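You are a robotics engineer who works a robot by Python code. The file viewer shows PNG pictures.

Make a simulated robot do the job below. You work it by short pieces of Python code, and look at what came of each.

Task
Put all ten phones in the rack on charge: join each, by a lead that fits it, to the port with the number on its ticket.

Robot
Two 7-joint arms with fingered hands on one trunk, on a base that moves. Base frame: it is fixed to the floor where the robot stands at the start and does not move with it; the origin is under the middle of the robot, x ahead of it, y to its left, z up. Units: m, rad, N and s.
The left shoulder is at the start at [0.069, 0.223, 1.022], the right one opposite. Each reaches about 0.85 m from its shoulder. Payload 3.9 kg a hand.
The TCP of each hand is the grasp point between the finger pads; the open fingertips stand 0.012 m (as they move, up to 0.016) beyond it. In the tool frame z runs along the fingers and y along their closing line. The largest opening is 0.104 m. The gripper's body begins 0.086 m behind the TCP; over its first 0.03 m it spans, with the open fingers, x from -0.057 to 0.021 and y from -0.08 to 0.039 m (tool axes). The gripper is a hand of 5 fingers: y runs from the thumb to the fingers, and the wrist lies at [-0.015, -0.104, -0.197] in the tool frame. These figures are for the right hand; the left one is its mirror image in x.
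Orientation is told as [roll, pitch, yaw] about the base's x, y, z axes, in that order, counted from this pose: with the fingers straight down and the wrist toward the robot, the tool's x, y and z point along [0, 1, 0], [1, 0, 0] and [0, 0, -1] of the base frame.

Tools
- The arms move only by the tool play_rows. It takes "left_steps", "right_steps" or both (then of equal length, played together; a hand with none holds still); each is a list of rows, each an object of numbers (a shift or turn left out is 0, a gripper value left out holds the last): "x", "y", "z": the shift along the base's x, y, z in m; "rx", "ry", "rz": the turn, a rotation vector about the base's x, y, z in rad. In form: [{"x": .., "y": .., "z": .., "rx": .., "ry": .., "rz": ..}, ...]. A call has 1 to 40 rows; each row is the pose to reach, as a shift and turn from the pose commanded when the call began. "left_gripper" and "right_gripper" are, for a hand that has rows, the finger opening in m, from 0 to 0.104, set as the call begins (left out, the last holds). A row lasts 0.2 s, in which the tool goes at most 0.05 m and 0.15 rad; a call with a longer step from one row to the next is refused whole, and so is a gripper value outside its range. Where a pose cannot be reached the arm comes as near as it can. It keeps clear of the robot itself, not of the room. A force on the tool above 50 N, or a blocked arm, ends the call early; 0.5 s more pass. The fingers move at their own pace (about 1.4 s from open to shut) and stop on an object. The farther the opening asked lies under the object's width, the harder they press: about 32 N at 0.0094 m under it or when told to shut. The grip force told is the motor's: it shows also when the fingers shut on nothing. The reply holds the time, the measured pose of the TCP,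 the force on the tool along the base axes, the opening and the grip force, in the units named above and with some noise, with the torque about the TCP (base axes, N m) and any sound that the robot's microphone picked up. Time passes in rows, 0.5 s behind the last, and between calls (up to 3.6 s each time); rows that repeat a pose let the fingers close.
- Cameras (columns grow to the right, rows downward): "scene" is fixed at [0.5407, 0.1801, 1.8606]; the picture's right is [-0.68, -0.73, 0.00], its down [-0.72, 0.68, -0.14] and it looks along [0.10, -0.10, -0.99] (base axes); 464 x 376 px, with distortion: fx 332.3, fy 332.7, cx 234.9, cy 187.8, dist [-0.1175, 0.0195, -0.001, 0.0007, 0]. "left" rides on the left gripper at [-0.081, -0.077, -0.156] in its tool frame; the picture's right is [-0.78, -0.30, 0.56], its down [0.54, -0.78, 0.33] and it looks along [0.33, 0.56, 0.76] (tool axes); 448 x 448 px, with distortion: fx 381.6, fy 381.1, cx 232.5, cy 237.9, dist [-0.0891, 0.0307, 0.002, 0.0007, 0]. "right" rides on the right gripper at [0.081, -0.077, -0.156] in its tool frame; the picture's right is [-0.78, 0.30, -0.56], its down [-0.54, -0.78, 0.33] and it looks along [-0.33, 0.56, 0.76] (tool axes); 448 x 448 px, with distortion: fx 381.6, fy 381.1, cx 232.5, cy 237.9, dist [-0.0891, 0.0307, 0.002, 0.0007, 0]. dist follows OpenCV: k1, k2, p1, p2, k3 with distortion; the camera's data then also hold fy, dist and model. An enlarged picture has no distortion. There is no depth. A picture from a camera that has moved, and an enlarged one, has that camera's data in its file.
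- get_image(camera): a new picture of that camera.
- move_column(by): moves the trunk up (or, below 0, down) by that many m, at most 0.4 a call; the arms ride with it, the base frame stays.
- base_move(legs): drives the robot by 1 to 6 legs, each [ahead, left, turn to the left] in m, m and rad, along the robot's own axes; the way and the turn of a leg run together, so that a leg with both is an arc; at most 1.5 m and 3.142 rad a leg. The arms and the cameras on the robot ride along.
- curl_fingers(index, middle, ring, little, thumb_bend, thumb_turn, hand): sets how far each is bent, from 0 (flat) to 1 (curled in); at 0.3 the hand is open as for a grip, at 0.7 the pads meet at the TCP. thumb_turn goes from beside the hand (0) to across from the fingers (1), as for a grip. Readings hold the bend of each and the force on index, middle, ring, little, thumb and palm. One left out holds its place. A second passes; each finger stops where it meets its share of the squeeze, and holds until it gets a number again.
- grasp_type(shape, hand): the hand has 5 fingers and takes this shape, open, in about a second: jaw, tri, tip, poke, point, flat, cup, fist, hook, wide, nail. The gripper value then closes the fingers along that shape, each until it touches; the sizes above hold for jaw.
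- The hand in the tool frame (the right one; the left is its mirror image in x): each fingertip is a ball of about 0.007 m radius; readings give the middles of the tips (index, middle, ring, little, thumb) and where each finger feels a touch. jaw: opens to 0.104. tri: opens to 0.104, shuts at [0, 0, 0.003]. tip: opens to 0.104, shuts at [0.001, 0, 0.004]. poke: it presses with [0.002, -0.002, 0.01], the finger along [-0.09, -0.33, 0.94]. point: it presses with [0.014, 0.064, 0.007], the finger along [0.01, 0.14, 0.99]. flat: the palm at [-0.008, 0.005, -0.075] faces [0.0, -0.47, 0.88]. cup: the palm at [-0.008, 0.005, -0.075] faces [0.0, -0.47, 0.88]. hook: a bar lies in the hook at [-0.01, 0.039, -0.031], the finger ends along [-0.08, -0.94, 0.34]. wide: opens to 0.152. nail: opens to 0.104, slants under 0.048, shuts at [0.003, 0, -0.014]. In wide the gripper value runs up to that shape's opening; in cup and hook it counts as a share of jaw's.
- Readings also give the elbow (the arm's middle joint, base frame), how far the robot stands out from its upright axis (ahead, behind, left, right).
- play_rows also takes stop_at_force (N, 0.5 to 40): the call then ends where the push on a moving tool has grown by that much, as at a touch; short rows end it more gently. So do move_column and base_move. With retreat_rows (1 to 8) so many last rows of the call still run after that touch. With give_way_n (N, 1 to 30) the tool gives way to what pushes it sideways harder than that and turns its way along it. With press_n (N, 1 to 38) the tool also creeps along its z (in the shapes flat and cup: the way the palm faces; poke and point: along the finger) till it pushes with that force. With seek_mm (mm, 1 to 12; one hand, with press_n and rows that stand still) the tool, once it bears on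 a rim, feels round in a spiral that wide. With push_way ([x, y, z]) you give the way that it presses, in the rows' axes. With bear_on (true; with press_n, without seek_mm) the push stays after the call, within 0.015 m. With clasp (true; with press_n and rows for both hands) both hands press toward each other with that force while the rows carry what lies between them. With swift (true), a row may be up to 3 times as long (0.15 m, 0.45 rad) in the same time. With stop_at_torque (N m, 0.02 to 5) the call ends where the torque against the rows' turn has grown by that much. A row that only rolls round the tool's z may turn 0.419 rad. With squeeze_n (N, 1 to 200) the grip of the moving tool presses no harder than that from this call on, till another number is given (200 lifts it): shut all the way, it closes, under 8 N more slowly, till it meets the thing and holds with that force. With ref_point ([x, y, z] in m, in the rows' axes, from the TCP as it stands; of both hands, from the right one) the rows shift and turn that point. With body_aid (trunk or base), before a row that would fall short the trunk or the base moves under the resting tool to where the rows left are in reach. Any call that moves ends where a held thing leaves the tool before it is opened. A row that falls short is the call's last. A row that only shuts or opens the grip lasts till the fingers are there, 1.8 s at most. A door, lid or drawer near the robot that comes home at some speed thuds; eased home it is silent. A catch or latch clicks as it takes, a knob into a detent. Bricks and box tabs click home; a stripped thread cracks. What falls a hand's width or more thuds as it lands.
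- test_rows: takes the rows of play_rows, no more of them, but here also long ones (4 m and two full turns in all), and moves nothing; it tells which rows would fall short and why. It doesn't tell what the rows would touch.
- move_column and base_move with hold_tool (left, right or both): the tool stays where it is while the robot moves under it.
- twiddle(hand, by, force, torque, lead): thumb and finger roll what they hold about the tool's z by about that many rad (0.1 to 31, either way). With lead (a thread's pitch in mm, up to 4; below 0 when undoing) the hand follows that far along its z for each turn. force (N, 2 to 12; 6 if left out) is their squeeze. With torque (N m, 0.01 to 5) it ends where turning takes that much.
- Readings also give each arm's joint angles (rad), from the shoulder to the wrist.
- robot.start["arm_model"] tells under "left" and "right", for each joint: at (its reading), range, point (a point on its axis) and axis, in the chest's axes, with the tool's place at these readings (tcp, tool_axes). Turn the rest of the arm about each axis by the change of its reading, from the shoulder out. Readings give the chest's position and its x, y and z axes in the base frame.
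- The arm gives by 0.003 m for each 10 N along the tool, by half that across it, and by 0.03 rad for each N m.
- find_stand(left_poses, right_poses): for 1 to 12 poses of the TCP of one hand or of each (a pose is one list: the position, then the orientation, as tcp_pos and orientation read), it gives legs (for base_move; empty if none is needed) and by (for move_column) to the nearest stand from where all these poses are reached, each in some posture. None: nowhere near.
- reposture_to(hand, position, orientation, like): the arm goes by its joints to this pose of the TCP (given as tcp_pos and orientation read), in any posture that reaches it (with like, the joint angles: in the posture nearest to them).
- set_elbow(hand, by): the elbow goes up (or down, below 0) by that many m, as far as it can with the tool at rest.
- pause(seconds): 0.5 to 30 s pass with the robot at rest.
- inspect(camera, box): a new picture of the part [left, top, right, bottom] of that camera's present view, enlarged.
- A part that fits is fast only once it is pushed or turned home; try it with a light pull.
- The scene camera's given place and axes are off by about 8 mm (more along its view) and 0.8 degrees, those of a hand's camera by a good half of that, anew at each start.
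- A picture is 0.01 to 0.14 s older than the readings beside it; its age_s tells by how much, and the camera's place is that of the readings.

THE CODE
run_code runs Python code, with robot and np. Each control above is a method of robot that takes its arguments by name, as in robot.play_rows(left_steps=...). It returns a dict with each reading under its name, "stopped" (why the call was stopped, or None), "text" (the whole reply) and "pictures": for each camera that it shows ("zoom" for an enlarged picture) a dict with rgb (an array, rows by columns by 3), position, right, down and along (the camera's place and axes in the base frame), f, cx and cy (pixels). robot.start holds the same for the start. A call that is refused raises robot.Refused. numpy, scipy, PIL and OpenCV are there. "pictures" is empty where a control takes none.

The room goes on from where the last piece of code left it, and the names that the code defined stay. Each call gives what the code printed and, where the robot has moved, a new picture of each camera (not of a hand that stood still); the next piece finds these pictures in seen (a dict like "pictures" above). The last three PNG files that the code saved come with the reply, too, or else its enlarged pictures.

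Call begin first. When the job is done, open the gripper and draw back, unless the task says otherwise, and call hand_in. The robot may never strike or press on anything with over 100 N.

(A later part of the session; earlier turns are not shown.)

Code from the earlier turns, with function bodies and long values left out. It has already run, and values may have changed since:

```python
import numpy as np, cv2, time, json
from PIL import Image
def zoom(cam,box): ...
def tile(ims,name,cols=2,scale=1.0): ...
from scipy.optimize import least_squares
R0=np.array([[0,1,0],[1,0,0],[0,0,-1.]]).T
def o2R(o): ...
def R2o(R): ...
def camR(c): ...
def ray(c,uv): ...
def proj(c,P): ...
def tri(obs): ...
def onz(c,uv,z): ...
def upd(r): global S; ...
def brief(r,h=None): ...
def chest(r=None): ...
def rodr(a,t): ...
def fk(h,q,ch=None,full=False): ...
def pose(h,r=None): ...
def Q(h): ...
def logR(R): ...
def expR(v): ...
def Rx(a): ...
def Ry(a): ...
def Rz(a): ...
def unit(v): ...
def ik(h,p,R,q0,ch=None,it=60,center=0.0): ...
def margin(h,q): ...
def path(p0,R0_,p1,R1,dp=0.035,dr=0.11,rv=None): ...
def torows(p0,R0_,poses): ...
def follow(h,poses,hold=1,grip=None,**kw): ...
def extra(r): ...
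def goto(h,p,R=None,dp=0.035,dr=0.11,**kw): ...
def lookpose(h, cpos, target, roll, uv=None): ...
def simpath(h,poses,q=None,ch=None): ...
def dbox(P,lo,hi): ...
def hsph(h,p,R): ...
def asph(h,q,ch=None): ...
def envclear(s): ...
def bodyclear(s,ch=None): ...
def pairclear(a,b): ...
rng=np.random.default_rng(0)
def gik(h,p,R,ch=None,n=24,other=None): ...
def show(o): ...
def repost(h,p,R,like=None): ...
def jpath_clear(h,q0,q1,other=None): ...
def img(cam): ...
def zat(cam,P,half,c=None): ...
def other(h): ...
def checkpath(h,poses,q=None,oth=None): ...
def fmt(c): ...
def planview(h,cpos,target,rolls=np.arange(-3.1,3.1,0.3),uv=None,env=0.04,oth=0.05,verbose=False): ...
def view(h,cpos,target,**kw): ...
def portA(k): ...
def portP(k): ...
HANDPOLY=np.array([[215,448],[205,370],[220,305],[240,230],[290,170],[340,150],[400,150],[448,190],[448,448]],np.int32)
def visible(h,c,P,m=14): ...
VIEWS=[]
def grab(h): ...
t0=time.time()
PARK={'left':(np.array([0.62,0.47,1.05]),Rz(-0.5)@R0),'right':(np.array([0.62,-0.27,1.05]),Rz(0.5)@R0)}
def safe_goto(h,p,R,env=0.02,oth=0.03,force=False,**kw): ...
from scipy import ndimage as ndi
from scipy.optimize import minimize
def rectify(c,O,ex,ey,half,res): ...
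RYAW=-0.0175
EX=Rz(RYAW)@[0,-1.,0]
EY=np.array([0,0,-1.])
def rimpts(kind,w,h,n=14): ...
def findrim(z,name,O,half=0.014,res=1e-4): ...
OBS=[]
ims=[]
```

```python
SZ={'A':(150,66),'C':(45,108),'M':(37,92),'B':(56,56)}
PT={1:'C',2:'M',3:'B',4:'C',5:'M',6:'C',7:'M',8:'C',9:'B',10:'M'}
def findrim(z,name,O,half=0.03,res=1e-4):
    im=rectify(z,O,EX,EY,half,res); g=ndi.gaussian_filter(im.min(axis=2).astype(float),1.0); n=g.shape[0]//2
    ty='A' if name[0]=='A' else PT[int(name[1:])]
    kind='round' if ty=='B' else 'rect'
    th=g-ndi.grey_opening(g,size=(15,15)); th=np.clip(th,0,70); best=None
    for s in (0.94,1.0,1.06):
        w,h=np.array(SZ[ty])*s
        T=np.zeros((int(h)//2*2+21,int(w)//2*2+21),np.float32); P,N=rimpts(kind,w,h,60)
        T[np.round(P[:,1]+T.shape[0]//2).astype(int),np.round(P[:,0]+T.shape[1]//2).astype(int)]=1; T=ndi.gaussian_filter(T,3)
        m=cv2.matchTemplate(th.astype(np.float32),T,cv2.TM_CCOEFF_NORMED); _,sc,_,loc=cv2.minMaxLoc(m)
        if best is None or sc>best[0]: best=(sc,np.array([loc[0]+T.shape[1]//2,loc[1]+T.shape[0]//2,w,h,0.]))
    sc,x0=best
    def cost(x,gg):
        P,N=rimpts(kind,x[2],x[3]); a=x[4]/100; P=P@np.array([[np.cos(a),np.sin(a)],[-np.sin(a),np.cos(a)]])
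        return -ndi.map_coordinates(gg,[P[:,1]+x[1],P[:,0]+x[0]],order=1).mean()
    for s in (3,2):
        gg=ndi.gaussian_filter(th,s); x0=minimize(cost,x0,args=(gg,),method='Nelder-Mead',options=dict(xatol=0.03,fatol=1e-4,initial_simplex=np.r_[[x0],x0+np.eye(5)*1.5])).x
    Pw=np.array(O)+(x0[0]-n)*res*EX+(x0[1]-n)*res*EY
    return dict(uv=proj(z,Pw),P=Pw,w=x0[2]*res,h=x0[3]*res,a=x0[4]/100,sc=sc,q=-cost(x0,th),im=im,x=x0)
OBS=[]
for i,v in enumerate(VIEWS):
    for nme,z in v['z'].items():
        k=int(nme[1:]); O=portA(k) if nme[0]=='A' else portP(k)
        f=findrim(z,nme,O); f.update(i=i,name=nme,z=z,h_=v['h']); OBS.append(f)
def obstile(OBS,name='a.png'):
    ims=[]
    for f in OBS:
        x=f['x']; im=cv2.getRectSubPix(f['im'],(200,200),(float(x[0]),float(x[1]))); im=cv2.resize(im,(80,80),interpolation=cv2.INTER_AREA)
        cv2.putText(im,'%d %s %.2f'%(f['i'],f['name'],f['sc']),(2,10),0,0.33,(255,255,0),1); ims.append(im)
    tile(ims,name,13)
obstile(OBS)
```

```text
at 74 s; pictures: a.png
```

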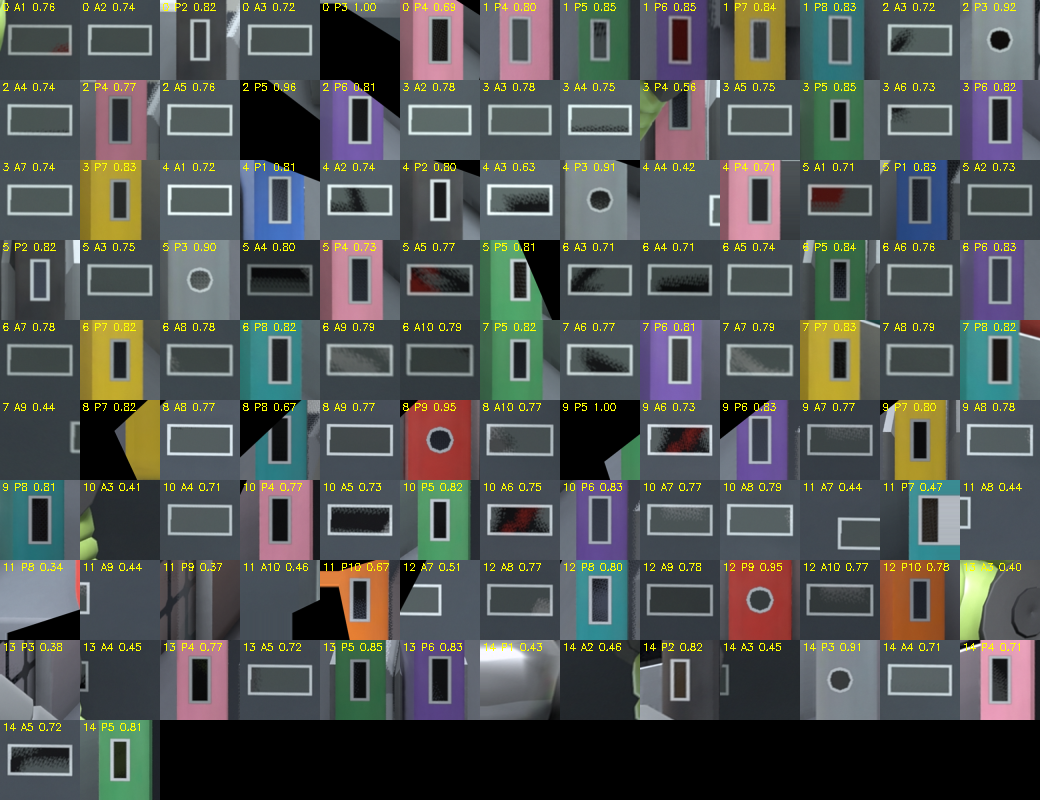

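```python
CAL={'left':np.zeros(6),'right':np.zeros(6)}
def cal(c,h,x=None):
    x=CAL[h] if x is None else x
    R=camR(c); R2=R@expR(x[3:6]); d=dict(c); d['position']=c['position']+R@x[:3]; d['right'],d['down'],d['along']=R2.T; return d
def BA(obs,PP,pern=None,verbose=True):
    names=sorted({f['name'] for f in obs}); idx={n:i for i,n in enumerate(names)}; nv=len(VIEWS)
    x0=np.r_[CAL['left'],CAL['right'],np.array([PP[n] for n in names]).ravel(),np.zeros(6*nv if pern else 0)]
    def res(x,pr=True):
        out=[]
        P=x[12:12+3*len(names)].reshape(-1,3); E=x[12+3*len(names):].reshape(-1,6)
        for f in obs:
            cx=x[:6] if f['h_']=='left' else x[6:12]
            if pern: cx=cx+E[f['i']]
            R=f['R']@expR(cx[3:]); p=f['z']['position']+f['R']@cx[:3]; q=(P[idx[f['name']]]-p)@R
            out.append((q[:2]-f['n']*q[2])*1000/(0.1 if pern else 0.4))
        out=np.array(out).ravel()
        if not pr: return out.reshape(-1,2)*(0.1 if pern else 0.4)
        return np.r_[out,x[:12]/np.tile([.005]*3+[.008]*3,2),(E/np.array(pern)).ravel() if pern else []]
    for f in obs:
        z=f['z']; f['R']=camR(z); f['n']=(f['uv']-[z['cx'],z['cy']])/z['f']
    s=least_squares(res,x0,loss='soft_l1',x_scale=1e-3,max_nfev=40)
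    x=s.x; rr=res(x,False)
    if verbose:
        print('rms mm',np.sqrt((rr**2).mean()),'med',np.median(np.abs(rr))); print('L',x[:6],'R',x[6:12])
        sd=np.sqrt(np.diag(np.linalg.inv(s.jac.T@s.jac))); print('sd',sd[:15])
    return x,{n:x[12+3*i:15+3*i] for n,i in idx.items()},rr
PP={'A%d'%k:portA(k) for k in range(1,11)}; PP.update({'P%d'%k:portP(k) for k in range(1,11)})
good=[f for f in OBS if 0.69<f['sc']<0.955 and (f['i'],f['name']) not in [(8,'P7'),(5,'P5')]]
x,PP2,rr=BA(good,PP); CAL['left'],CAL['right']=x[:6],x[6:12]; PP.update(PP2)
OBS=[]
for i,v in enumerate(VIEWS):
    for nme,z in v['z'].items():
        f=findrim(cal(z,v['h']),nme,PP[nme],half=0.012); f.update(i=i,name=nme,z=z,h_=v['h']); OBS.append(f)
good=[f for f in OBS if 0.66<f['sc']<0.985 and (f['im'][60:180,60:180].sum(2)==0).mean()<0.01 and np.linalg.norm(f['P']-PP[f['name']])<0.004]
print(len(good),len(OBS))
x,PP2,rr=BA(good,PP); 
for i in range(len(VIEWS)):
    m=[j for j,f in enumerate(good) if f['i']==i]
    if m: print(i,VIEWS[i]['h'],len(m),rr[m].mean(0).round(2),rr[m].std(0).round(2))
x,PP2,rr=BA(good,PP,pern=[0.0003]*3+[0.001]*3); CAL['left'],CAL['right']=x[:6],x[6:12]; PP.update(PP2)
print(x[12+60:].reshape(-1,6)*1000)
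for n in sorted(PP,key=lambda n:(n[0],int(n[1:]))):
    m=[f for f in good if f['name']==n]
    print(n,PP[n],len(m),'w %.2f h %.2f a %.3f'%tuple(np.median([[f['w']*1e3,f['h']*1e3,f['a']] for f in m],0)) if m else '')
```

```text
rms mm 0.5695347768752079 med 0.2563474227309688
L [ 0.0014 -0.003  -0.0012 -0.0041  0.0111  0.    ] R [-0.007   0.0047  0.0017  0.0096  0.0025 -0.0021]
sd [0.0009 0.0007 0.0005 0.0023 0.0027 0.0011 0.0007 0.0008 0.0006 0.0021 0.0022 0.0016 0.0013 0.0003 0.0009]
94 119
rms mm 0.54859602930818 med 0.2266323234842195
L [ 0.0017 -0.0029 -0.0011 -0.0037  0.0102  0.0003] R [-0.007   0.0047  0.0023  0.0092  0.0022 -0.0012]
sd [0.0008 0.0007 0.0005 0.0021 0.0026 0.0009 0.0007 0.0007 0.0006 0.0021 0.0021 0.0016 0.0013 0.0003 0.0009]
0 left 5 [0.65 0.13] [0.29 0.03]
1 right 5 [-0.1   0.27] [0.08 0.36]
2 left 6 [-0.26 -0.03] [0.15 0.2 ]
3 left 9 [-0.06  0.13] [0.13 0.15]
4 left 8 [ 0.05 -0.07] [0.19 0.12]
5 left 9 [ 0.01 -0.19] [0.19 0.13]
6 left 12 [0.29 0.43] [0.24 0.24]
7 left 7 [-1.06 -1.04] [0.16 0.28]
8 right 4 [-0.21  0.07] [0.08 0.17]
9 right 5 [-1.51  0.84] [0.23 0.29]
10 right 8 [-0.01 -0.44] [0.17 0.36]
11 right 1 [0.46 0.17] [0. 0.]
12 right 6 [ 0.02 -0.05] [0.11 0.06]
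13 right 4 [0.53 0.48] [0.19 0.16]
14 right 5 [ 0.8  -0.82] [0.44 0.27]
rms mm 0.025378903705579398 med 0.017804344729208457
L [ 0.0027 -0.0016 -0.0035  0.0003  0.0061 -0.0007] R [-0.0052  0.0018  0.0011 -0.0002 -0.0015 -0.004 ]
code16:26: RuntimeWarning: invalid value encountered in sqrt
  sd=np.sqrt(np.diag(np.linalg.inv(s.jac.T@s.jac))); print('sd',sd[:15])
sd [0.0003 0.0003 0.0006 0.0009 0.001  0.0011 0.0006 0.0005 0.0006 0.0013 0.0016 0.0011 0.0007 0.0003 0.0005]
[[ 0.0281  0.1773 -0.2711 -0.6131  0.2179  0.5584]
 [ 0.0038 -0.147   0.1564  0.706   0.3029 -0.8136]
 [-0.1409 -0.1032  0.7318  0.1852 -0.1233 -1.3242]
 [-0.2155 -0.0398 -0.1822  0.5288 -0.4112  0.7779]
 [ 0.139   0.0504  1.349  -0.8266 -0.1447  0.4279]
 [-0.0453 -0.1501 -0.1149  0.3459 -0.3163 -0.3055]
 [ 0.7778  1.2164  0.1247 -1.0089  1.3613  0.2449]
 [-0.0808 -0.3507 -0.365   2.0465  0.0044 -0.8619]
 [-0.1827  0.2957 -0.1029 -0.7157 -0.4966 -0.6734]
 [-0.8707  1.0712 -0.1171 -1.0579 -2.1125  0.0501]
 [-0.2048 -0.2466  0.3864  0.3044 -0.2118  0.222 ]
 [ 0.1076 -0.0252  0.0384  0.0668  0.3475  0.0376]
 [-0.0208 -0.0946 -0.002   0.2237 -0.2117  0.3859]
 [ 0.3637  0.2878 -0.0756 -0.8558  0.8725  0.4911]
 [ 0.783  -0.5493 -0.1415  1.3465  0.5231  0.0285]]
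A1 [0.8324 0.36   0.8301] 3 w 13.82 h 6.29 a 0.007
A2 [0.8304 0.2999 0.8303] 4 w 13.85 h 6.30 a 0.005
A3 [0.8284 0.2399 0.8305] 6 w 13.90 h 6.30 a 0.000
A4 [0.8265 0.1799 0.8305] 7 w 13.87 h 6.30 a 0.000
A5 [0.8246 0.1199 0.8306] 7 w 13.90 h 6.30 a 0.000
A6 [0.823  0.0597 0.8305] 5 w 14.00 h 6.37 a 0.000
A7 [ 0.8212 -0.0004  0.8306] 5 w 14.00 h 6.30 a 0.000
A8 [ 0.8193 -0.0606  0.8306] 6 w 14.00 h 6.30 a 0.000
A9 [ 0.8173 -0.1207  0.8308] 3 w 14.10 h 6.30 a 0.000
A10 [ 0.8154 -0.1808  0.8309] 4 w 14.10 h 6.38 a 0.000
P1 [0.8282 0.3602 0.9109] 2 w 4.35 h 10.20 a 0.000
P2 [0.8263 0.3002 0.911 ] 4 w 3.70 h 8.80 a -0.000
P3 [0.8243 0.2402 0.8986] 5 w 5.22 h 5.23 a 0.000
P4 [0.8224 0.1802 0.9112] 6 w 4.50 h 10.30 a -0.000
P5 [0.8206 0.1202 0.9112] 8 w 3.70 h 8.90 a -0.000
P6 [0.8189 0.0601 0.9112] 6 w 4.40 h 10.20 a 0.000
P7 [ 0.8172 -0.0001  0.9113] 5 w 3.70 h 8.90 a 0.000
P8 [ 0.8154 -0.0603  0.9113] 5 w 4.40 h 10.30 a 0.000
P9 [ 0.8134 -0.1205  0.8989] 2 w 5.20 h 5.56 a 0.015
P10 [ 0.8219 -0.1832  0.9069] 1 w 4.10 h 9.70 a -0.000
at 74 s; pictures: none, as the robot has not moved
```

```python
RYAW=-0.0315
EX=Rz(RYAW)@[0,-1.,0]; NX=Rz(RYAW)@[1.,0,0]; UP=np.array([0,0,1.])
PP['P10']=PP['A10']+(PP['P8']-PP['A8'])
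def portA(k): return PP['A%d'%k].copy()
def portP(k): return PP['P%d'%k].copy()
TZ=0.803
BOX={'table':([0.51,-0.25,0.72],[1.0,0.46,TZ]),'rack':([0.817,-0.23,TZ],[1.0,0.40,0.877]),'phones':([0.812,-0.2,0.877],[1.02,0.38,0.975]),'wall':([0.97,-2,0],[1.2,2,2.5])}
def img(cam):
    r=robot.get_image(camera=cam); c=r['pictures'][cam]
    return cal(c,cam) if cam in CAL else c
def zoom(cam,box):
    r=robot.inspect(camera=cam,box=[int(b) for b in box]); c=r['pictures']['zoom']
    return cal(c,cam) if cam in CAL else c
safe_goto('right',pose('right')[0]+[-0.03,-0.05,0.08],pose('right')[1],env=0.0)
safe_goto('right',*PARK['right'])
safe_goto('left',pose('left')[0]+[-0.03,0.05,0.1],pose('left')[1],env=0.0)
print(Q('left'),Q('right'))
for o in gik('left',*PARK['left'])[:6]: show(o); print(jpath_clear('left',Q('left'),o['q'],asph('right',Q('right'))))
```

```text
UNSAFE left err 0.0265 m 0.05 env 0.043 arm 0.182 body 0.243 oth 0.440 n 4 q [ 2.01  0.83 -2.52  1.97 -0.96 -0.39 -2.95]
[ 1.733  0.531 -2.564  1.707 -0.96  -0.614 -2.896] [ 1.831  1.497 -1.604  1.962  1.681 -1.093 -0.033]
   q [ 0.58  1.37 -0.22  1.95  1.56 -1.3  -0.04] m 0.56 env 0.372 body 0.258 oth 1.000 el [0.27 0.64 1.14]
[-0.025  0.237  0.414]
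   q [-0.29  1.7   0.43  1.95  1.77 -0.98 -0.08] m 0.56 env 0.403 body 0.258 oth 1.000 el [0.25 0.64 1.23]
[0.006 0.229 0.426]
   q [-0.13  2.31 -0.21  1.95 -0.46  0.43  2.45] m 0.26 env 0.426 body 0.258 oth 1.000 el [0.27 0.56 1.4 ]
[0.002 0.242 0.441]
   q [ 2.35 -0.17  2.15  1.96  1.57  1.29  1.  ] m 0.23 env 0.383 body 0.085 oth 1.000 el [0.47 0.28 1.4 ]
[ 0.02  -0.01   0.215]
   q [ 2.35 -0.17  2.15  1.96 -1.57 -1.29 -2.14] m 0.23 env 0.383 body 0.085 oth 1.000 el [0.47 0.28 1.4 ]
[0.031 0.007 0.233]
at 77 s; pictures: scene, right
```

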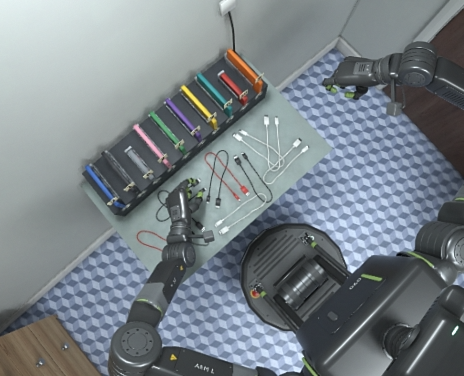

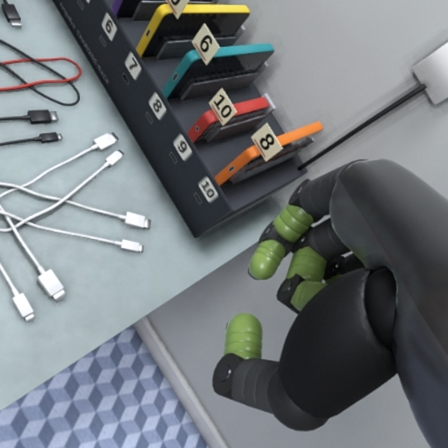

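```python
def jposes(h,q0,q1,dp=0.035,dr=0.11):
    ts=np.linspace(0,1,200); F=[fk(h,q0+(q1-q0)*t) for t in ts]; out=[];last=F[0]
    for f,nx in zip(F[1:],F[2:]+[None]):
        if nx is None or np.linalg.norm(nx[0]-last[0])>dp or np.linalg.norm(logR(nx[1]@last[1].T))>dr: out.append(f); last=f
    return out
q0=Q('left'); p0,R0l=pose('left'); print(p0,R2o(R0l))
best=None
for k in range(300):
    q1=q0+rng.normal(0,0.3,7)+[0,0.3,0.4,0,0.3,0,0.5]
    if margin('left',q1)<0.3 or q1[5]>-0.3: continue
    p,R=fk('left',q1); sc=np.linalg.norm(p-[0.6,0.33,1.12])+0.02*np.abs(q1-q0).sum()
    if best is None or sc<best[0]: best=(sc,q1,p)
print(best,jpath_clear('left',q0,best[1],asph('right',Q('right'))))
ps=jposes('left',q0,best[1]); print(fmt(checkpath('left',ps)))
print(robot.test_rows(left_steps=torows(p0,R0l,ps))['text'])
```

```text
[0.7281 0.1651 0.8618] [-0.621 -0.387 -0.229]
(np.float64(0.19164358261980816), array([ 1.9759,  1.0983, -2.2611,  2.1429, -1.0655, -0.577 , -2.5537]), array([0.6876, 0.2087, 1.1403])) [0.037 0.221 0.427]
err 0.0002 m 0.10 env 0.037 arm 0.177 body 0.222 oth 0.427 n 9 q [ 1.88  1.13 -2.15  2.14 -1.05 -0.53 -2.6 ]
every row is in reach
left fingertips at the last pose, as now bent (base frame): [[0.709, 0.21, 1.149], [0.676, 0.256, 1.138], [0.676, 0.268, 1.124], [0.678, 0.277, 1.114], [0.669, 0.203, 1.129]]
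at 77 s; pictures: scene
```

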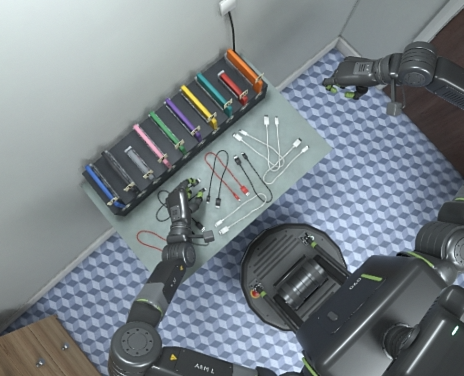

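```python
follow('left',ps); print(Q('left'))
g=gik('left',np.array([0.64,0.42,1.12]),Rz(-0.3)@R0)
for o in g[:6]: show(o)
r=repost('left',[0.64,0.42,1.12],Rz(-0.3)@R0,[0.9,1.1,-0.4,1.95,1.3,-1.5,0.3]); print(Q('left'),extra(r))
sc=img('scene')
# scene camera calibration later; top view of the table
zs=[zoom('scene',b) for b in ([120,190,220,290],[170,140,270,240],[225,100,325,200])]
def mosaic(zs,z,xr=(0.5,0.86),yr=(-0.26,0.47),res=0.0006):
    O=[(xr[0]+xr[1])/2,(yr[0]+yr[1])/2,z]; out=None
    for c in zs:
        im=rectify(c,O,[0,-1.,0],[-1.,0,0],((yr[1]-yr[0])/2,(xr[1]-xr[0])/2),res)
        if out is None: out=im
        else:
            m=cv2.erode((im.sum(2)>0).astype(np.uint8),np.ones((5,5)))>0; out[m]=im[m]
    return out
Image.fromarray(mosaic([sc]+zs,0.807)).save('a.png')
```

```text
[ 1.89   1.115 -2.164  2.145 -1.045 -0.546 -2.604]
   q [-0.27  2.    0.48  1.98  1.8  -0.92  0.34] m 0.54 env 0.430 body 0.236 oth 1.000 el [0.28 0.61 1.32]
   q [ 1.72  1.32 -1.27  1.98  1.53 -1.34  0.38] m 0.54 env 0.400 body 0.236 oth 1.000 el [0.32 0.63 1.2 ]
   q [ 1.29  1.24 -0.74  1.98  1.44 -1.5   0.37] m 0.51 env 0.368 body 0.236 oth 1.000 el [0.34 0.62 1.16]
   q [-0.66  1.85  0.99  1.98  1.66 -1.13  0.38] m 0.49 env 0.425 body 0.236 oth 1.000 el [0.3  0.63 1.26]
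   q [ 1.76  1.32 -1.31  1.98 -1.6   1.33 -2.76] m 0.25 env 0.402 body 0.236 oth 1.000 el [0.32 0.63 1.21]
   q [ 2.64 -0.28  2.34  1.98  1.41  1.02  1.42] m 0.12 env 0.407 body 0.002 oth 1.000 el [0.39 0.24 1.45]
[ 1.353  1.251 -0.812  1.986  1.456 -1.487  0.389] []
at 85 s; pictures: scene, left, a.png
```

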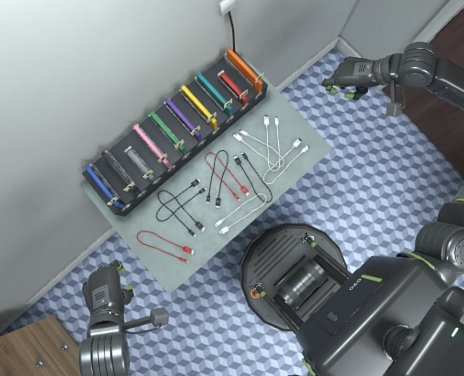

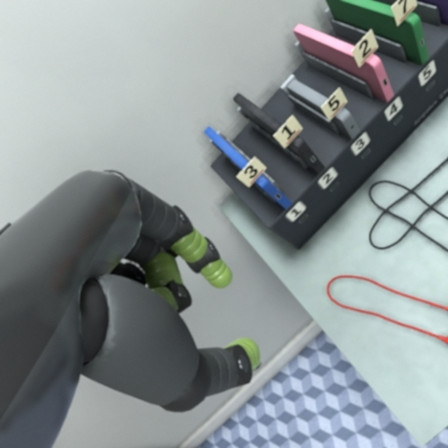

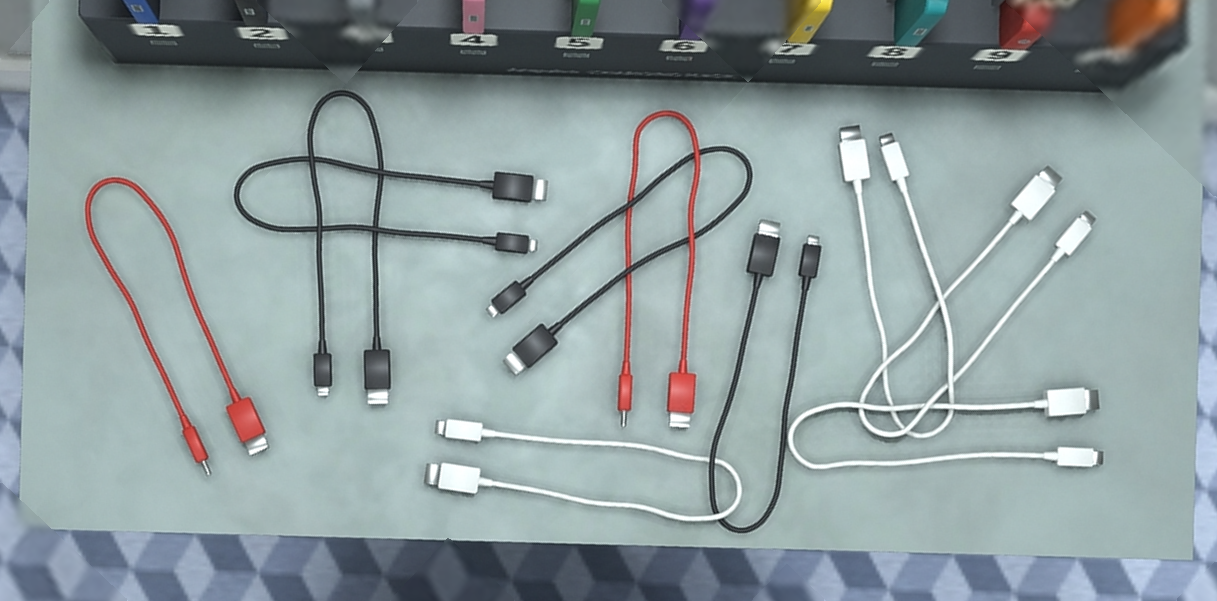

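```python
safe_goto('left',[0.66,0.33,1.05],R0)
r=view('right',[0.62,0.0,1.06],pose('left')[0]+[0,0,0.03])
ims=[]
for sh,g in (('tip',0.028),('tip',0.012),('tri',0.015),('nail',0.028),('nail',0.012),('jaw',0.015)):
    if S['left_shape']!=sh: upd(robot.grasp_type(shape=sh,hand='left'))
    r=upd(robot.play_rows(left_steps=[{}]*2,left_gripper=g)); print(sh,g,r['left_finger_gap'],r['left_fingertips'])
    ims.append(zat('right',pose('left')[0]+[0,0,0.025],65))
tile(ims,'a.png',3,0.8)
```

```text
right roll -0.7 err 0.0000 m 0.50 env 0.090 arm 0.121 body 0.193 oth 0.130 n 13 q [ 0.95  0.36 -0.83  1.38  2.24 -0.86 -1.36]
tip 0.028 0.0272 [[0.0006, 0.021, 0.0043], [0.0092, -0.0024, -0.0468], [0.025, -0.007, -0.0558], [0.0366, -0.0084, -0.0627], [0.0004, -0.0227, 0.0031]]
tip 0.012 0.0097 [[-0.0015, 0.0127, 0.004], [0.0092, -0.0024, -0.0468], [0.0256, -0.0074, -0.055], [0.0362, -0.0069, -0.0622], [0.0003, -0.0143, 0.0029]]
tri 0.015 0.0126 [[-0.0078, 0.0104, 0.0026], [0.0092, 0.0118, 0.0031], [0.0254, -0.0073, -0.0566], [0.0363, -0.0085, -0.0627], [-0.0003, -0.0091, 0.0007]]
nail 0.028 0.0281 [[-0.0021, 0.0204, -0.014], [0.0096, -0.0045, -0.0463], [0.0254, -0.0069, -0.0553], [0.036, -0.0078, -0.0617], [-0.0018, -0.0228, -0.0152]]
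nail 0.012 0.0123 [[-0.0035, 0.0125, -0.0141], [0.0079, -0.0037, -0.048], [0.0254, -0.0069, -0.0553], [0.036, -0.0078, -0.0617], [-0.0028, -0.0141, -0.0148]]
jaw 0.015 0.015 [[-0.0056, 0.0148, 0.0045], [0.011, 0.0141, 0.0048], [0.0274, 0.0152, -0.0004], [0.0424, 0.0171, -0.0117], [0.0001, -0.016, 0.0027]]
at 104 s; pictures: scene, right, left, a.png
```

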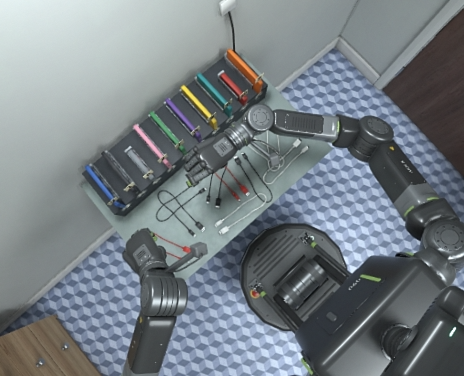

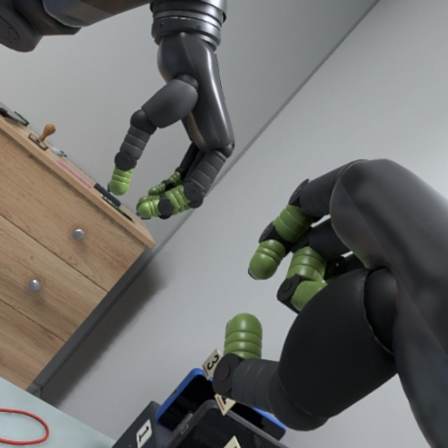

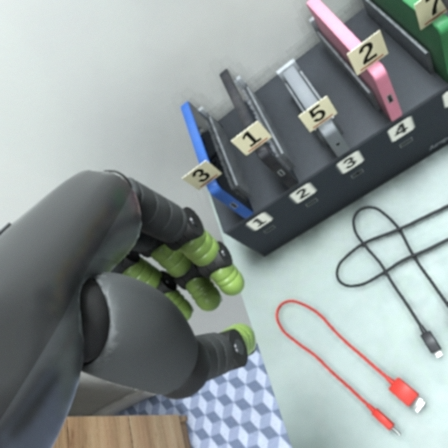

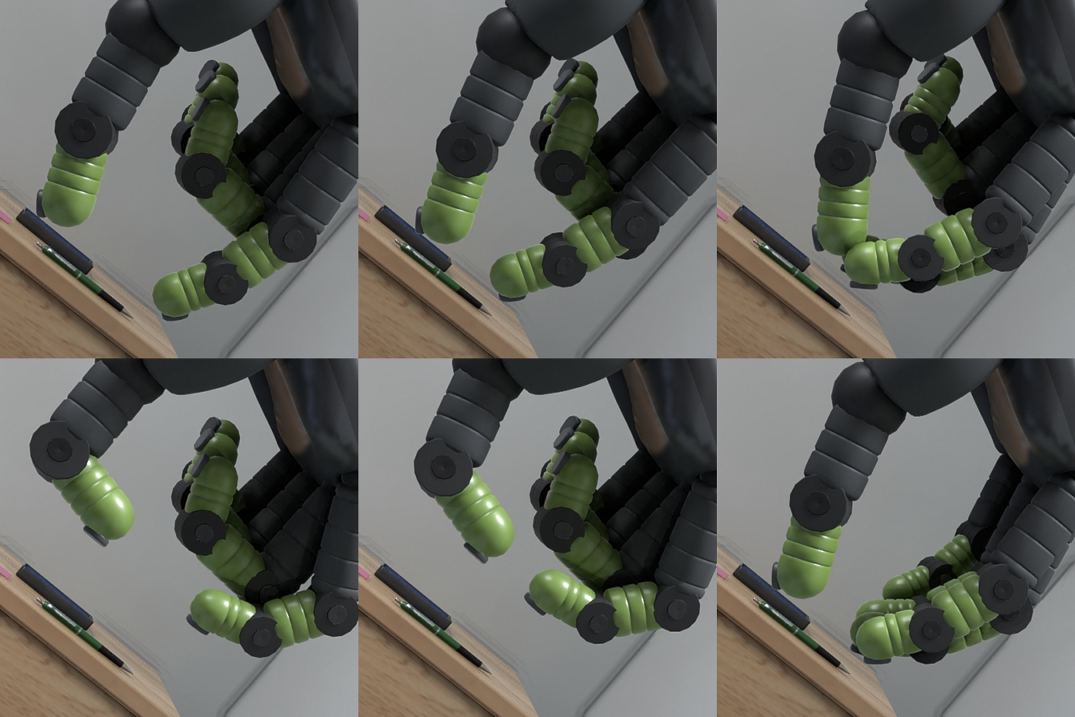

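```python
BOX['cab']=([0.2,0.76,0],[1.0,1.5,0.98])
upd(robot.grasp_type(shape='tip',hand='left')); upd(robot.grasp_type(shape='tip',hand='right'))
upd(robot.play_rows(left_steps=[{}]*2,right_steps=[{}]*2,left_gripper=0.028,right_gripper=0.028))
HS=np.array([[0.002,0.028,-0.008,.010],[0.003,0.042,-0.030,.011],[0.004,0.03,-0.07,.015],[0,-0.028,-0.012,.010],[0.003,-0.036,-0.04,.013],[0.005,-0.04,-0.075,.02],
 [-0.012,0.015,-0.035,.011],[-0.028,0.015,-0.04,.011],[-0.043,0.012,-0.05,.011],[-0.036,-0.008,-0.06,.01],[-0.04,0.025,-0.08,.015],[-0.018,-0.015,-0.1,.036],[-0.016,-0.055,-0.13,.038],[-0.015,-0.075,-0.16,.042],[-0.015,-0.104,-0.197,.05],[0.088,-0.087,-0.168,.028],[0.05,-0.08,-0.165,.015]])
def gR(h,ax,up,tilt):
    # tool frame for a plug with axis ax whose flat top faces 'up'; hand leans back by tilt
    ax=unit(ax); up=unit(np.array(up)-np.dot(up,ax)*ax)
    z=-up*np.cos(tilt)+ax*np.sin(tilt); x=(ax*np.cos(tilt)+up*np.sin(tilt))*(1 if h=='right' else -1)
    return np.array([x,np.cross(z,x),z]).T
cp,cR=chest(); print(cp)
for name,up,z,tilt in (('A',UP,0.835,0.52),('P',[0,-1,0],0.911,0.65)):
  for y in (-0.35,-0.2,-0.05,0.1,0.25):
    R=gR('right',NX,up,tilt); g=gik('right',np.array([0.805,y,z]),R,n=14); print(name,y,envclear(hsph('right',np.array([0.805,0.0,z]),R)))
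    for o in g[:3]: show(o)
```

```text
[0.1827 0.1004 1.1851]
A -0.35 0.00512014595805955
   q [ 0.92  0.79 -1.03  1.31  0.31 -1.4   2.31] m 0.61 env 0.136 body 0.264 oth 1.000 el [ 0.42 -0.35  1.04]
   q [ 0.63  0.51 -0.35  1.31 -0.11 -1.44  1.92] m 0.57 env 0.118 body 0.197 oth 1.000 el [ 0.4  -0.28  0.96]
   q [ 1.52  0.8  -2.06  1.31 -2.38  1.16 -0.43] m 0.49 env 0.134 body 0.282 oth 1.000 el [ 0.46 -0.35  1.15]
A -0.2 0.00512014595805955
   q [ 1.52  0.53 -2.05  1.38 -2.32  1.41 -0.23] m 0.52 env 0.113 body 0.249 oth 1.000 el [ 0.51 -0.28  1.15]
   q [ 0.57 -0.02 -0.08  1.38 -0.68 -1.5   1.76] m 0.38 env 0.082 body 0.069 oth 1.000 el [ 0.41 -0.12  0.91]
   q [ 0.85  0.48 -0.91  1.38  0.07 -1.69  2.34] m 0.32 env 0.118 body 0.202 oth 1.000 el [ 0.45 -0.26  0.99]
A -0.05 0.00512014595805955
   q [ 0.67 -0.15 -0.41  1.2  -0.67 -1.69  2.07] m 0.26 env 0.095 body 0.068 oth 1.000 el [ 0.43 -0.07  0.94]
   q [ 0.66 -0.19 -0.35  1.2   2.4   1.66 -1.11] m 0.22 env 0.095 body 0.061 oth 1.000 el [ 0.42 -0.06  0.94]
   q [ 0.94  0.15 -1.04  1.2   0.02 -1.83  2.48] m 0.18 env 0.110 body 0.153 oth 1.000 el [ 0.48 -0.16  0.99]
A 0.1 0.00512014595805955
   q [ 1.11 -0.28 -1.23  0.66  0.14 -1.74  2.64] m 0.12 env 0.110 body 0.128 oth 1.000 el [ 0.5  -0.01  1.04]
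   q [ 1.48 -0.35 -2.29  0.66 -1.82  1.48 -0.21] m 0.05 env 0.110 body 0.149 oth 1.000 el [0.52 0.   1.13]
A 0.25 0.00512014595805955
P -0.35 0.0004864120925386437
   q [ 1.22  1.   -1.51  0.71 -0.51  1.08 -1.62] m 0.68 env 0.272 body 0.301 oth 1.000 el [ 0.4  -0.39  1.11]
   q [ 0.85  0.84 -0.44  0.71 -1.34  1.31 -1.44] m 0.68 env 0.227 body 0.276 oth 1.000 el [ 0.4  -0.36  1.04]
   q [ 0.92  0.91 -0.72  0.71  2.03 -1.23  1.67] m 0.68 env 0.244 body 0.286 oth 1.000 el [ 0.39 -0.38  1.06]
P -0.2 0.0004864120925386437
   q [ 1.42  1.04 -1.84  1.3  -0.5   0.57 -1.38] m 0.72 env 0.210 body 0.308 oth 1.000 el [ 0.4  -0.4   1.14]
   q [ 0.55  0.48  0.07  1.3   1.19 -1.4   2.11] m 0.61 env 0.121 body 0.190 oth 1.000 el [ 0.38 -0.28  0.94]
   q [ 0.78  0.95 -0.8   1.3  -1.27  0.86 -1.01] m 1.14 env 0.192 body 0.287 oth 1.000 el [ 0.37 -0.38  1.04]
P -0.05 0.0004864120925386437
   q [ 1.48  0.84 -1.93  1.52 -1.03  0.25 -0.71] m 0.64 env 0.151 body 0.285 oth 1.000 el [ 0.45 -0.36  1.15]
   q [ 0.51  0.29 -0.11  1.52  0.97 -1.29  2.39] m 0.61 env 0.095 body 0.133 oth 1.000 el [ 0.38 -0.22  0.91]
   q [ 0.59  0.54 -0.44  1.52 -1.95  1.04 -0.6 ] m 0.91 env 0.122 body 0.199 oth 1.000 el [ 0.39 -0.29  0.95]
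P 0.1 0.0004864120925386437
   q [ 0.98  0.51 -1.17  1.52 -2.11  0.67 -0.  ] m 0.75 env 0.140 body 0.217 oth 1.000 el [ 0.47 -0.27  1.02]
   q [ 1.62  0.46 -2.15  1.52  0.65 -0.15 -2.08] m 0.42 env 0.138 body 0.240 oth 1.000 el [ 0.52 -0.25  1.18]
   q [ 0.52 -0.1  -0.14  1.52  0.56 -1.29  2.46] m 0.30 env 0.086 body 0.039 oth 1.000 el [ 0.39 -0.09  0.91]
P 0.25 0.0004864120925386437
   q [ 1.22  0.16 -1.53  1.27 -2.29  0.56  0.46] m 0.56 env 0.130 body 0.185 oth 1.000 el [ 0.52 -0.16  1.06]
   q [ 1.48  0.11 -1.96  1.27  0.81 -0.34 -2.23] m 0.51 env 0.131 body 0.196 oth 1.000 el [ 0.55 -0.14  1.14]
   q [ 0.63 -0.25 -0.43  1.27  0.4  -1.05  2.72] m 0.15 env 0.101 body 0.049 oth 1.000 el [ 0.41 -0.03  0.93]
at 108 s; pictures: scene, right, left
```

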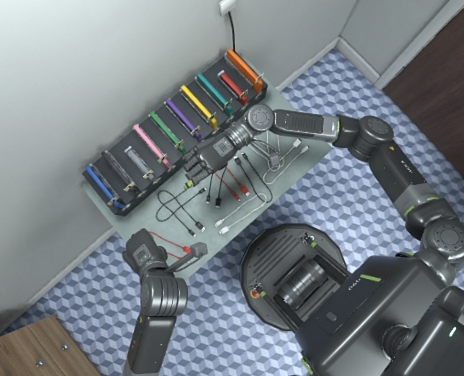

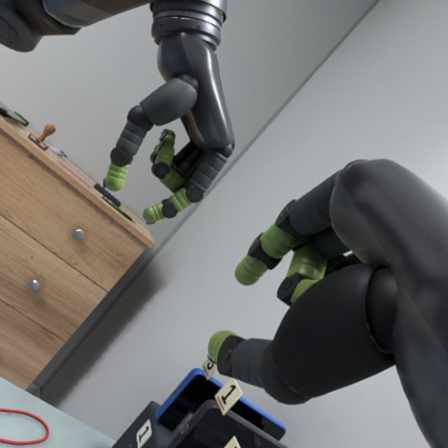

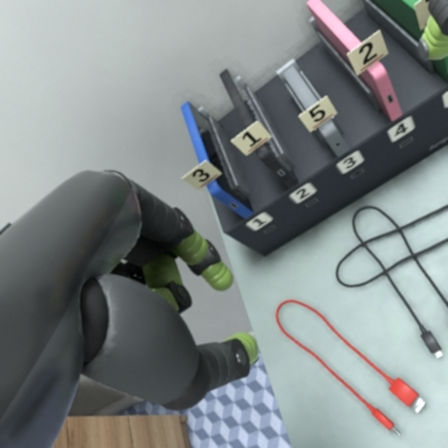

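```python
safe_goto('right',[0.62,-0.15,1.08],Rz(0.8)@R0)
K1A=np.array([0.639,0.244,0.807]); K1S=np.array([0.639,0.276,0.806])
Rg=gR('left',[-1,0,0],UP,0.52)
ps=path(*pose('left'),K1A+[0,0.01,0.06],Rg); print(fmt(checkpath('left',ps)))
safe_goto('left',K1A+[0,0.01,0.06],Rg,hold=3)
c=img('left'); V1=[zat('left',K1A+[-0.005,0,0],50,c),zat('left',K1S,40,c)]
tile(V1,'a.png',2)
```

```text
err 0.0000 m 0.40 env 0.033 arm 0.084 body 0.213 oth 0.351 n 15 q [ 1.09  0.56 -1.14  1.12  1.93 -1.6  -0.93]
at 116 s; pictures: scene, right, left, a.png
```

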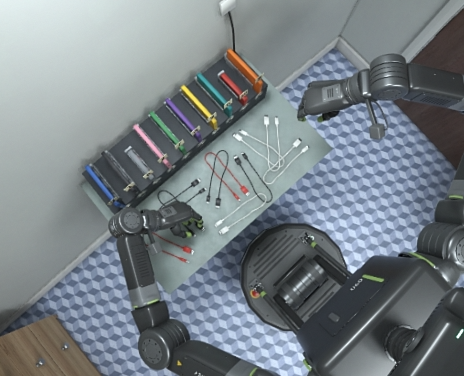

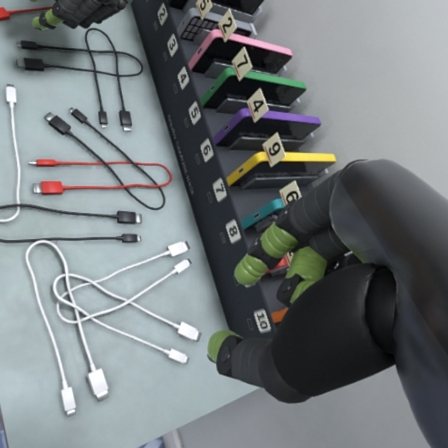

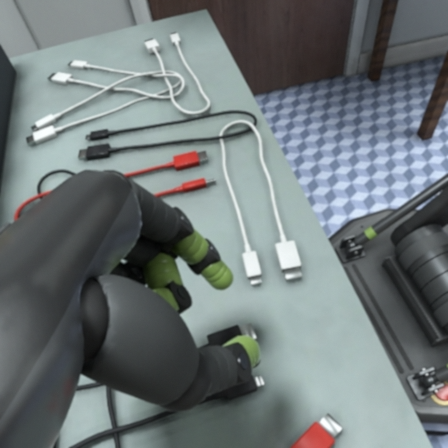

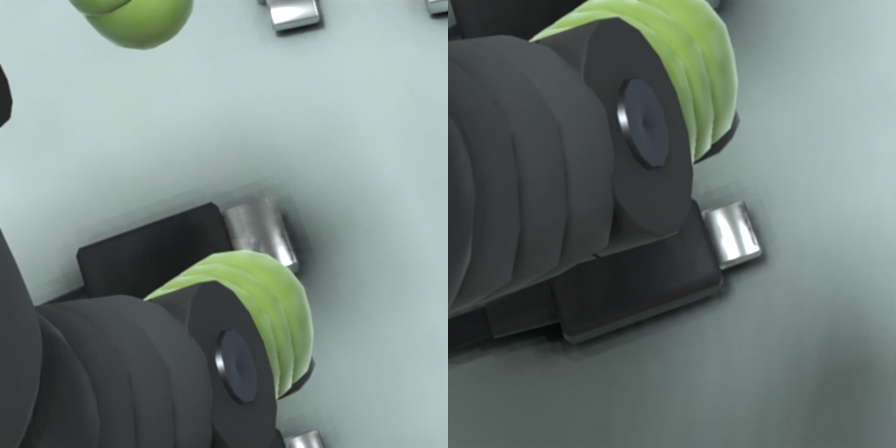

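```python
safe_goto('left',K1A+[0.035,-0.01,0.05],Rg,hold=3,env=0.0)
c=img('left'); V1=[zat('left',K1A+[-0.003,0,0],45,c),zat('left',K1S,37,c)]
r=view('right',[0.50,0.02,0.93],K1A,env=0.035)
c=img('right'); V2=[zat('right',K1A+[-0.003,0,0],37,c),zat('right',K1S,37,c)]
tile(V1+V2,'a.png',2)
```

```text
right roll -2.2 err 0.0001 m 0.19 env 0.099 arm 0.194 body 0.108 oth 0.063 n 17 q [ 1.19  0.53 -1.69  2.1   0.23 -0.71 -0.55]
at 122 s; pictures: scene, right, left, a.png
```

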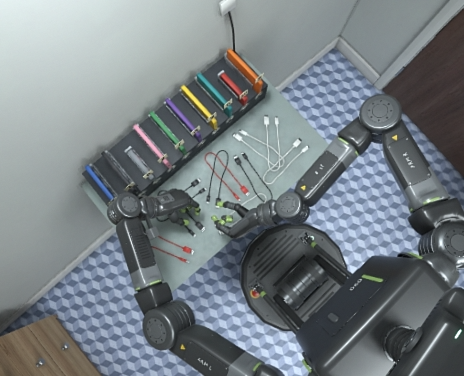

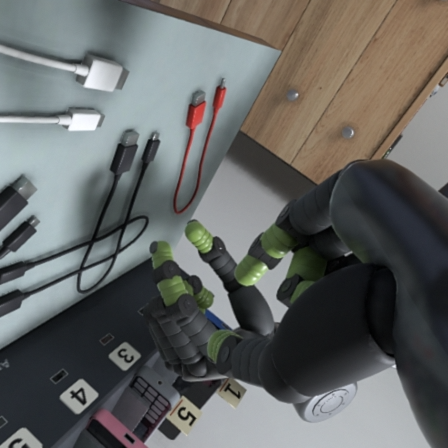

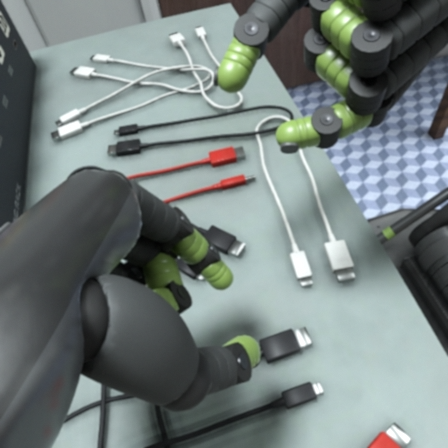

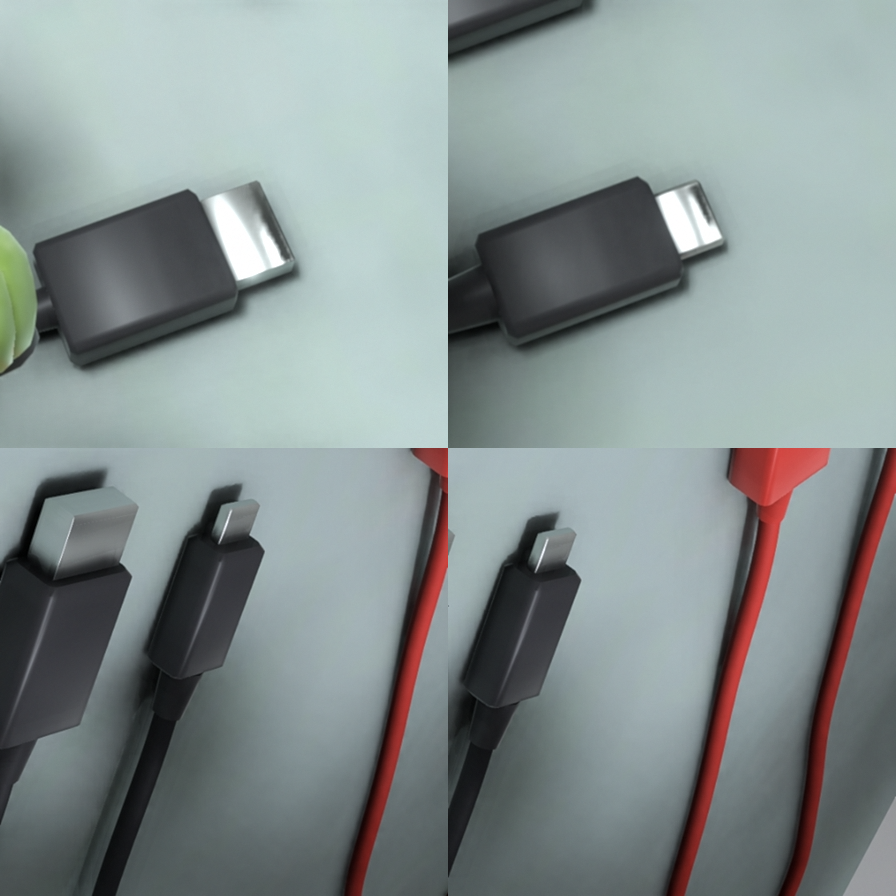

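```python
a1=tri([(V1[0],(258,181)),(V2[0],(74,71))]); a2=tri([(V1[0],(294,258)),(V2[0],(138,58))]); a3=tri([(V1[0],(203,202)),(V2[0],(56,133))]); a4=tri([(V1[0],(236,282)),(V2[0],(120,117))])
for a in (a1,a2,a3,a4): print(a)
b1=tri([(V1[0],(190,190)),(V2[0],(50,135))]); b2=tri([(V1[0],(37,243)),(V2[0],(8,295))]); b3=tri([(V1[0],(236,293)),(V2[0],(131,126))]); b4=tri([(V1[0],(74,354)),(V2[0],(80,278))])
for a in (b1,b2,b3,b4): print('body',a)
s1=tri([(V1[1],(697-448,181)),(V2[1],(549-448,533-448))]); s2=tri([(V1[1],(724-448,241)),(V2[1],(577-448,530-448))]); s3=tri([(V1[1],(654-448,197)),(V2[1],(536-448,573-448))])
for a in (s1,s2,s3): print('small',a)
```

```text
(array([0.6258, 0.2339, 0.787 ]), [0.0003, 0.0003])
(array([0.6255, 0.2453, 0.7871]), [0.0002, 0.0002])
(array([0.6341, 0.2342, 0.7872]), [0.0004, 0.0004])
(array([0.634 , 0.2458, 0.7872]), [0.0002, 0.0002])
body (array([0.6346, 0.2325, 0.7875]), [0.0003, 0.0003])
body (array([0.657, 0.233, 0.789]), [0.0001, 0.0001])
body (array([0.6348, 0.2474, 0.7881]), [0.0003, 0.0003])
body (array([0.6579, 0.248 , 0.7884]), [0.0004, 0.0004])
small (array([0.6306, 0.2699, 0.7844]), [0.0003, 0.0003])
small (array([0.6307, 0.2762, 0.7845]), [0.0, 0.0])
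small (array([0.636 , 0.2698, 0.7849]), [0.0002, 0.0002])
at 122 s; pictures: none, as the robot has not moved
```

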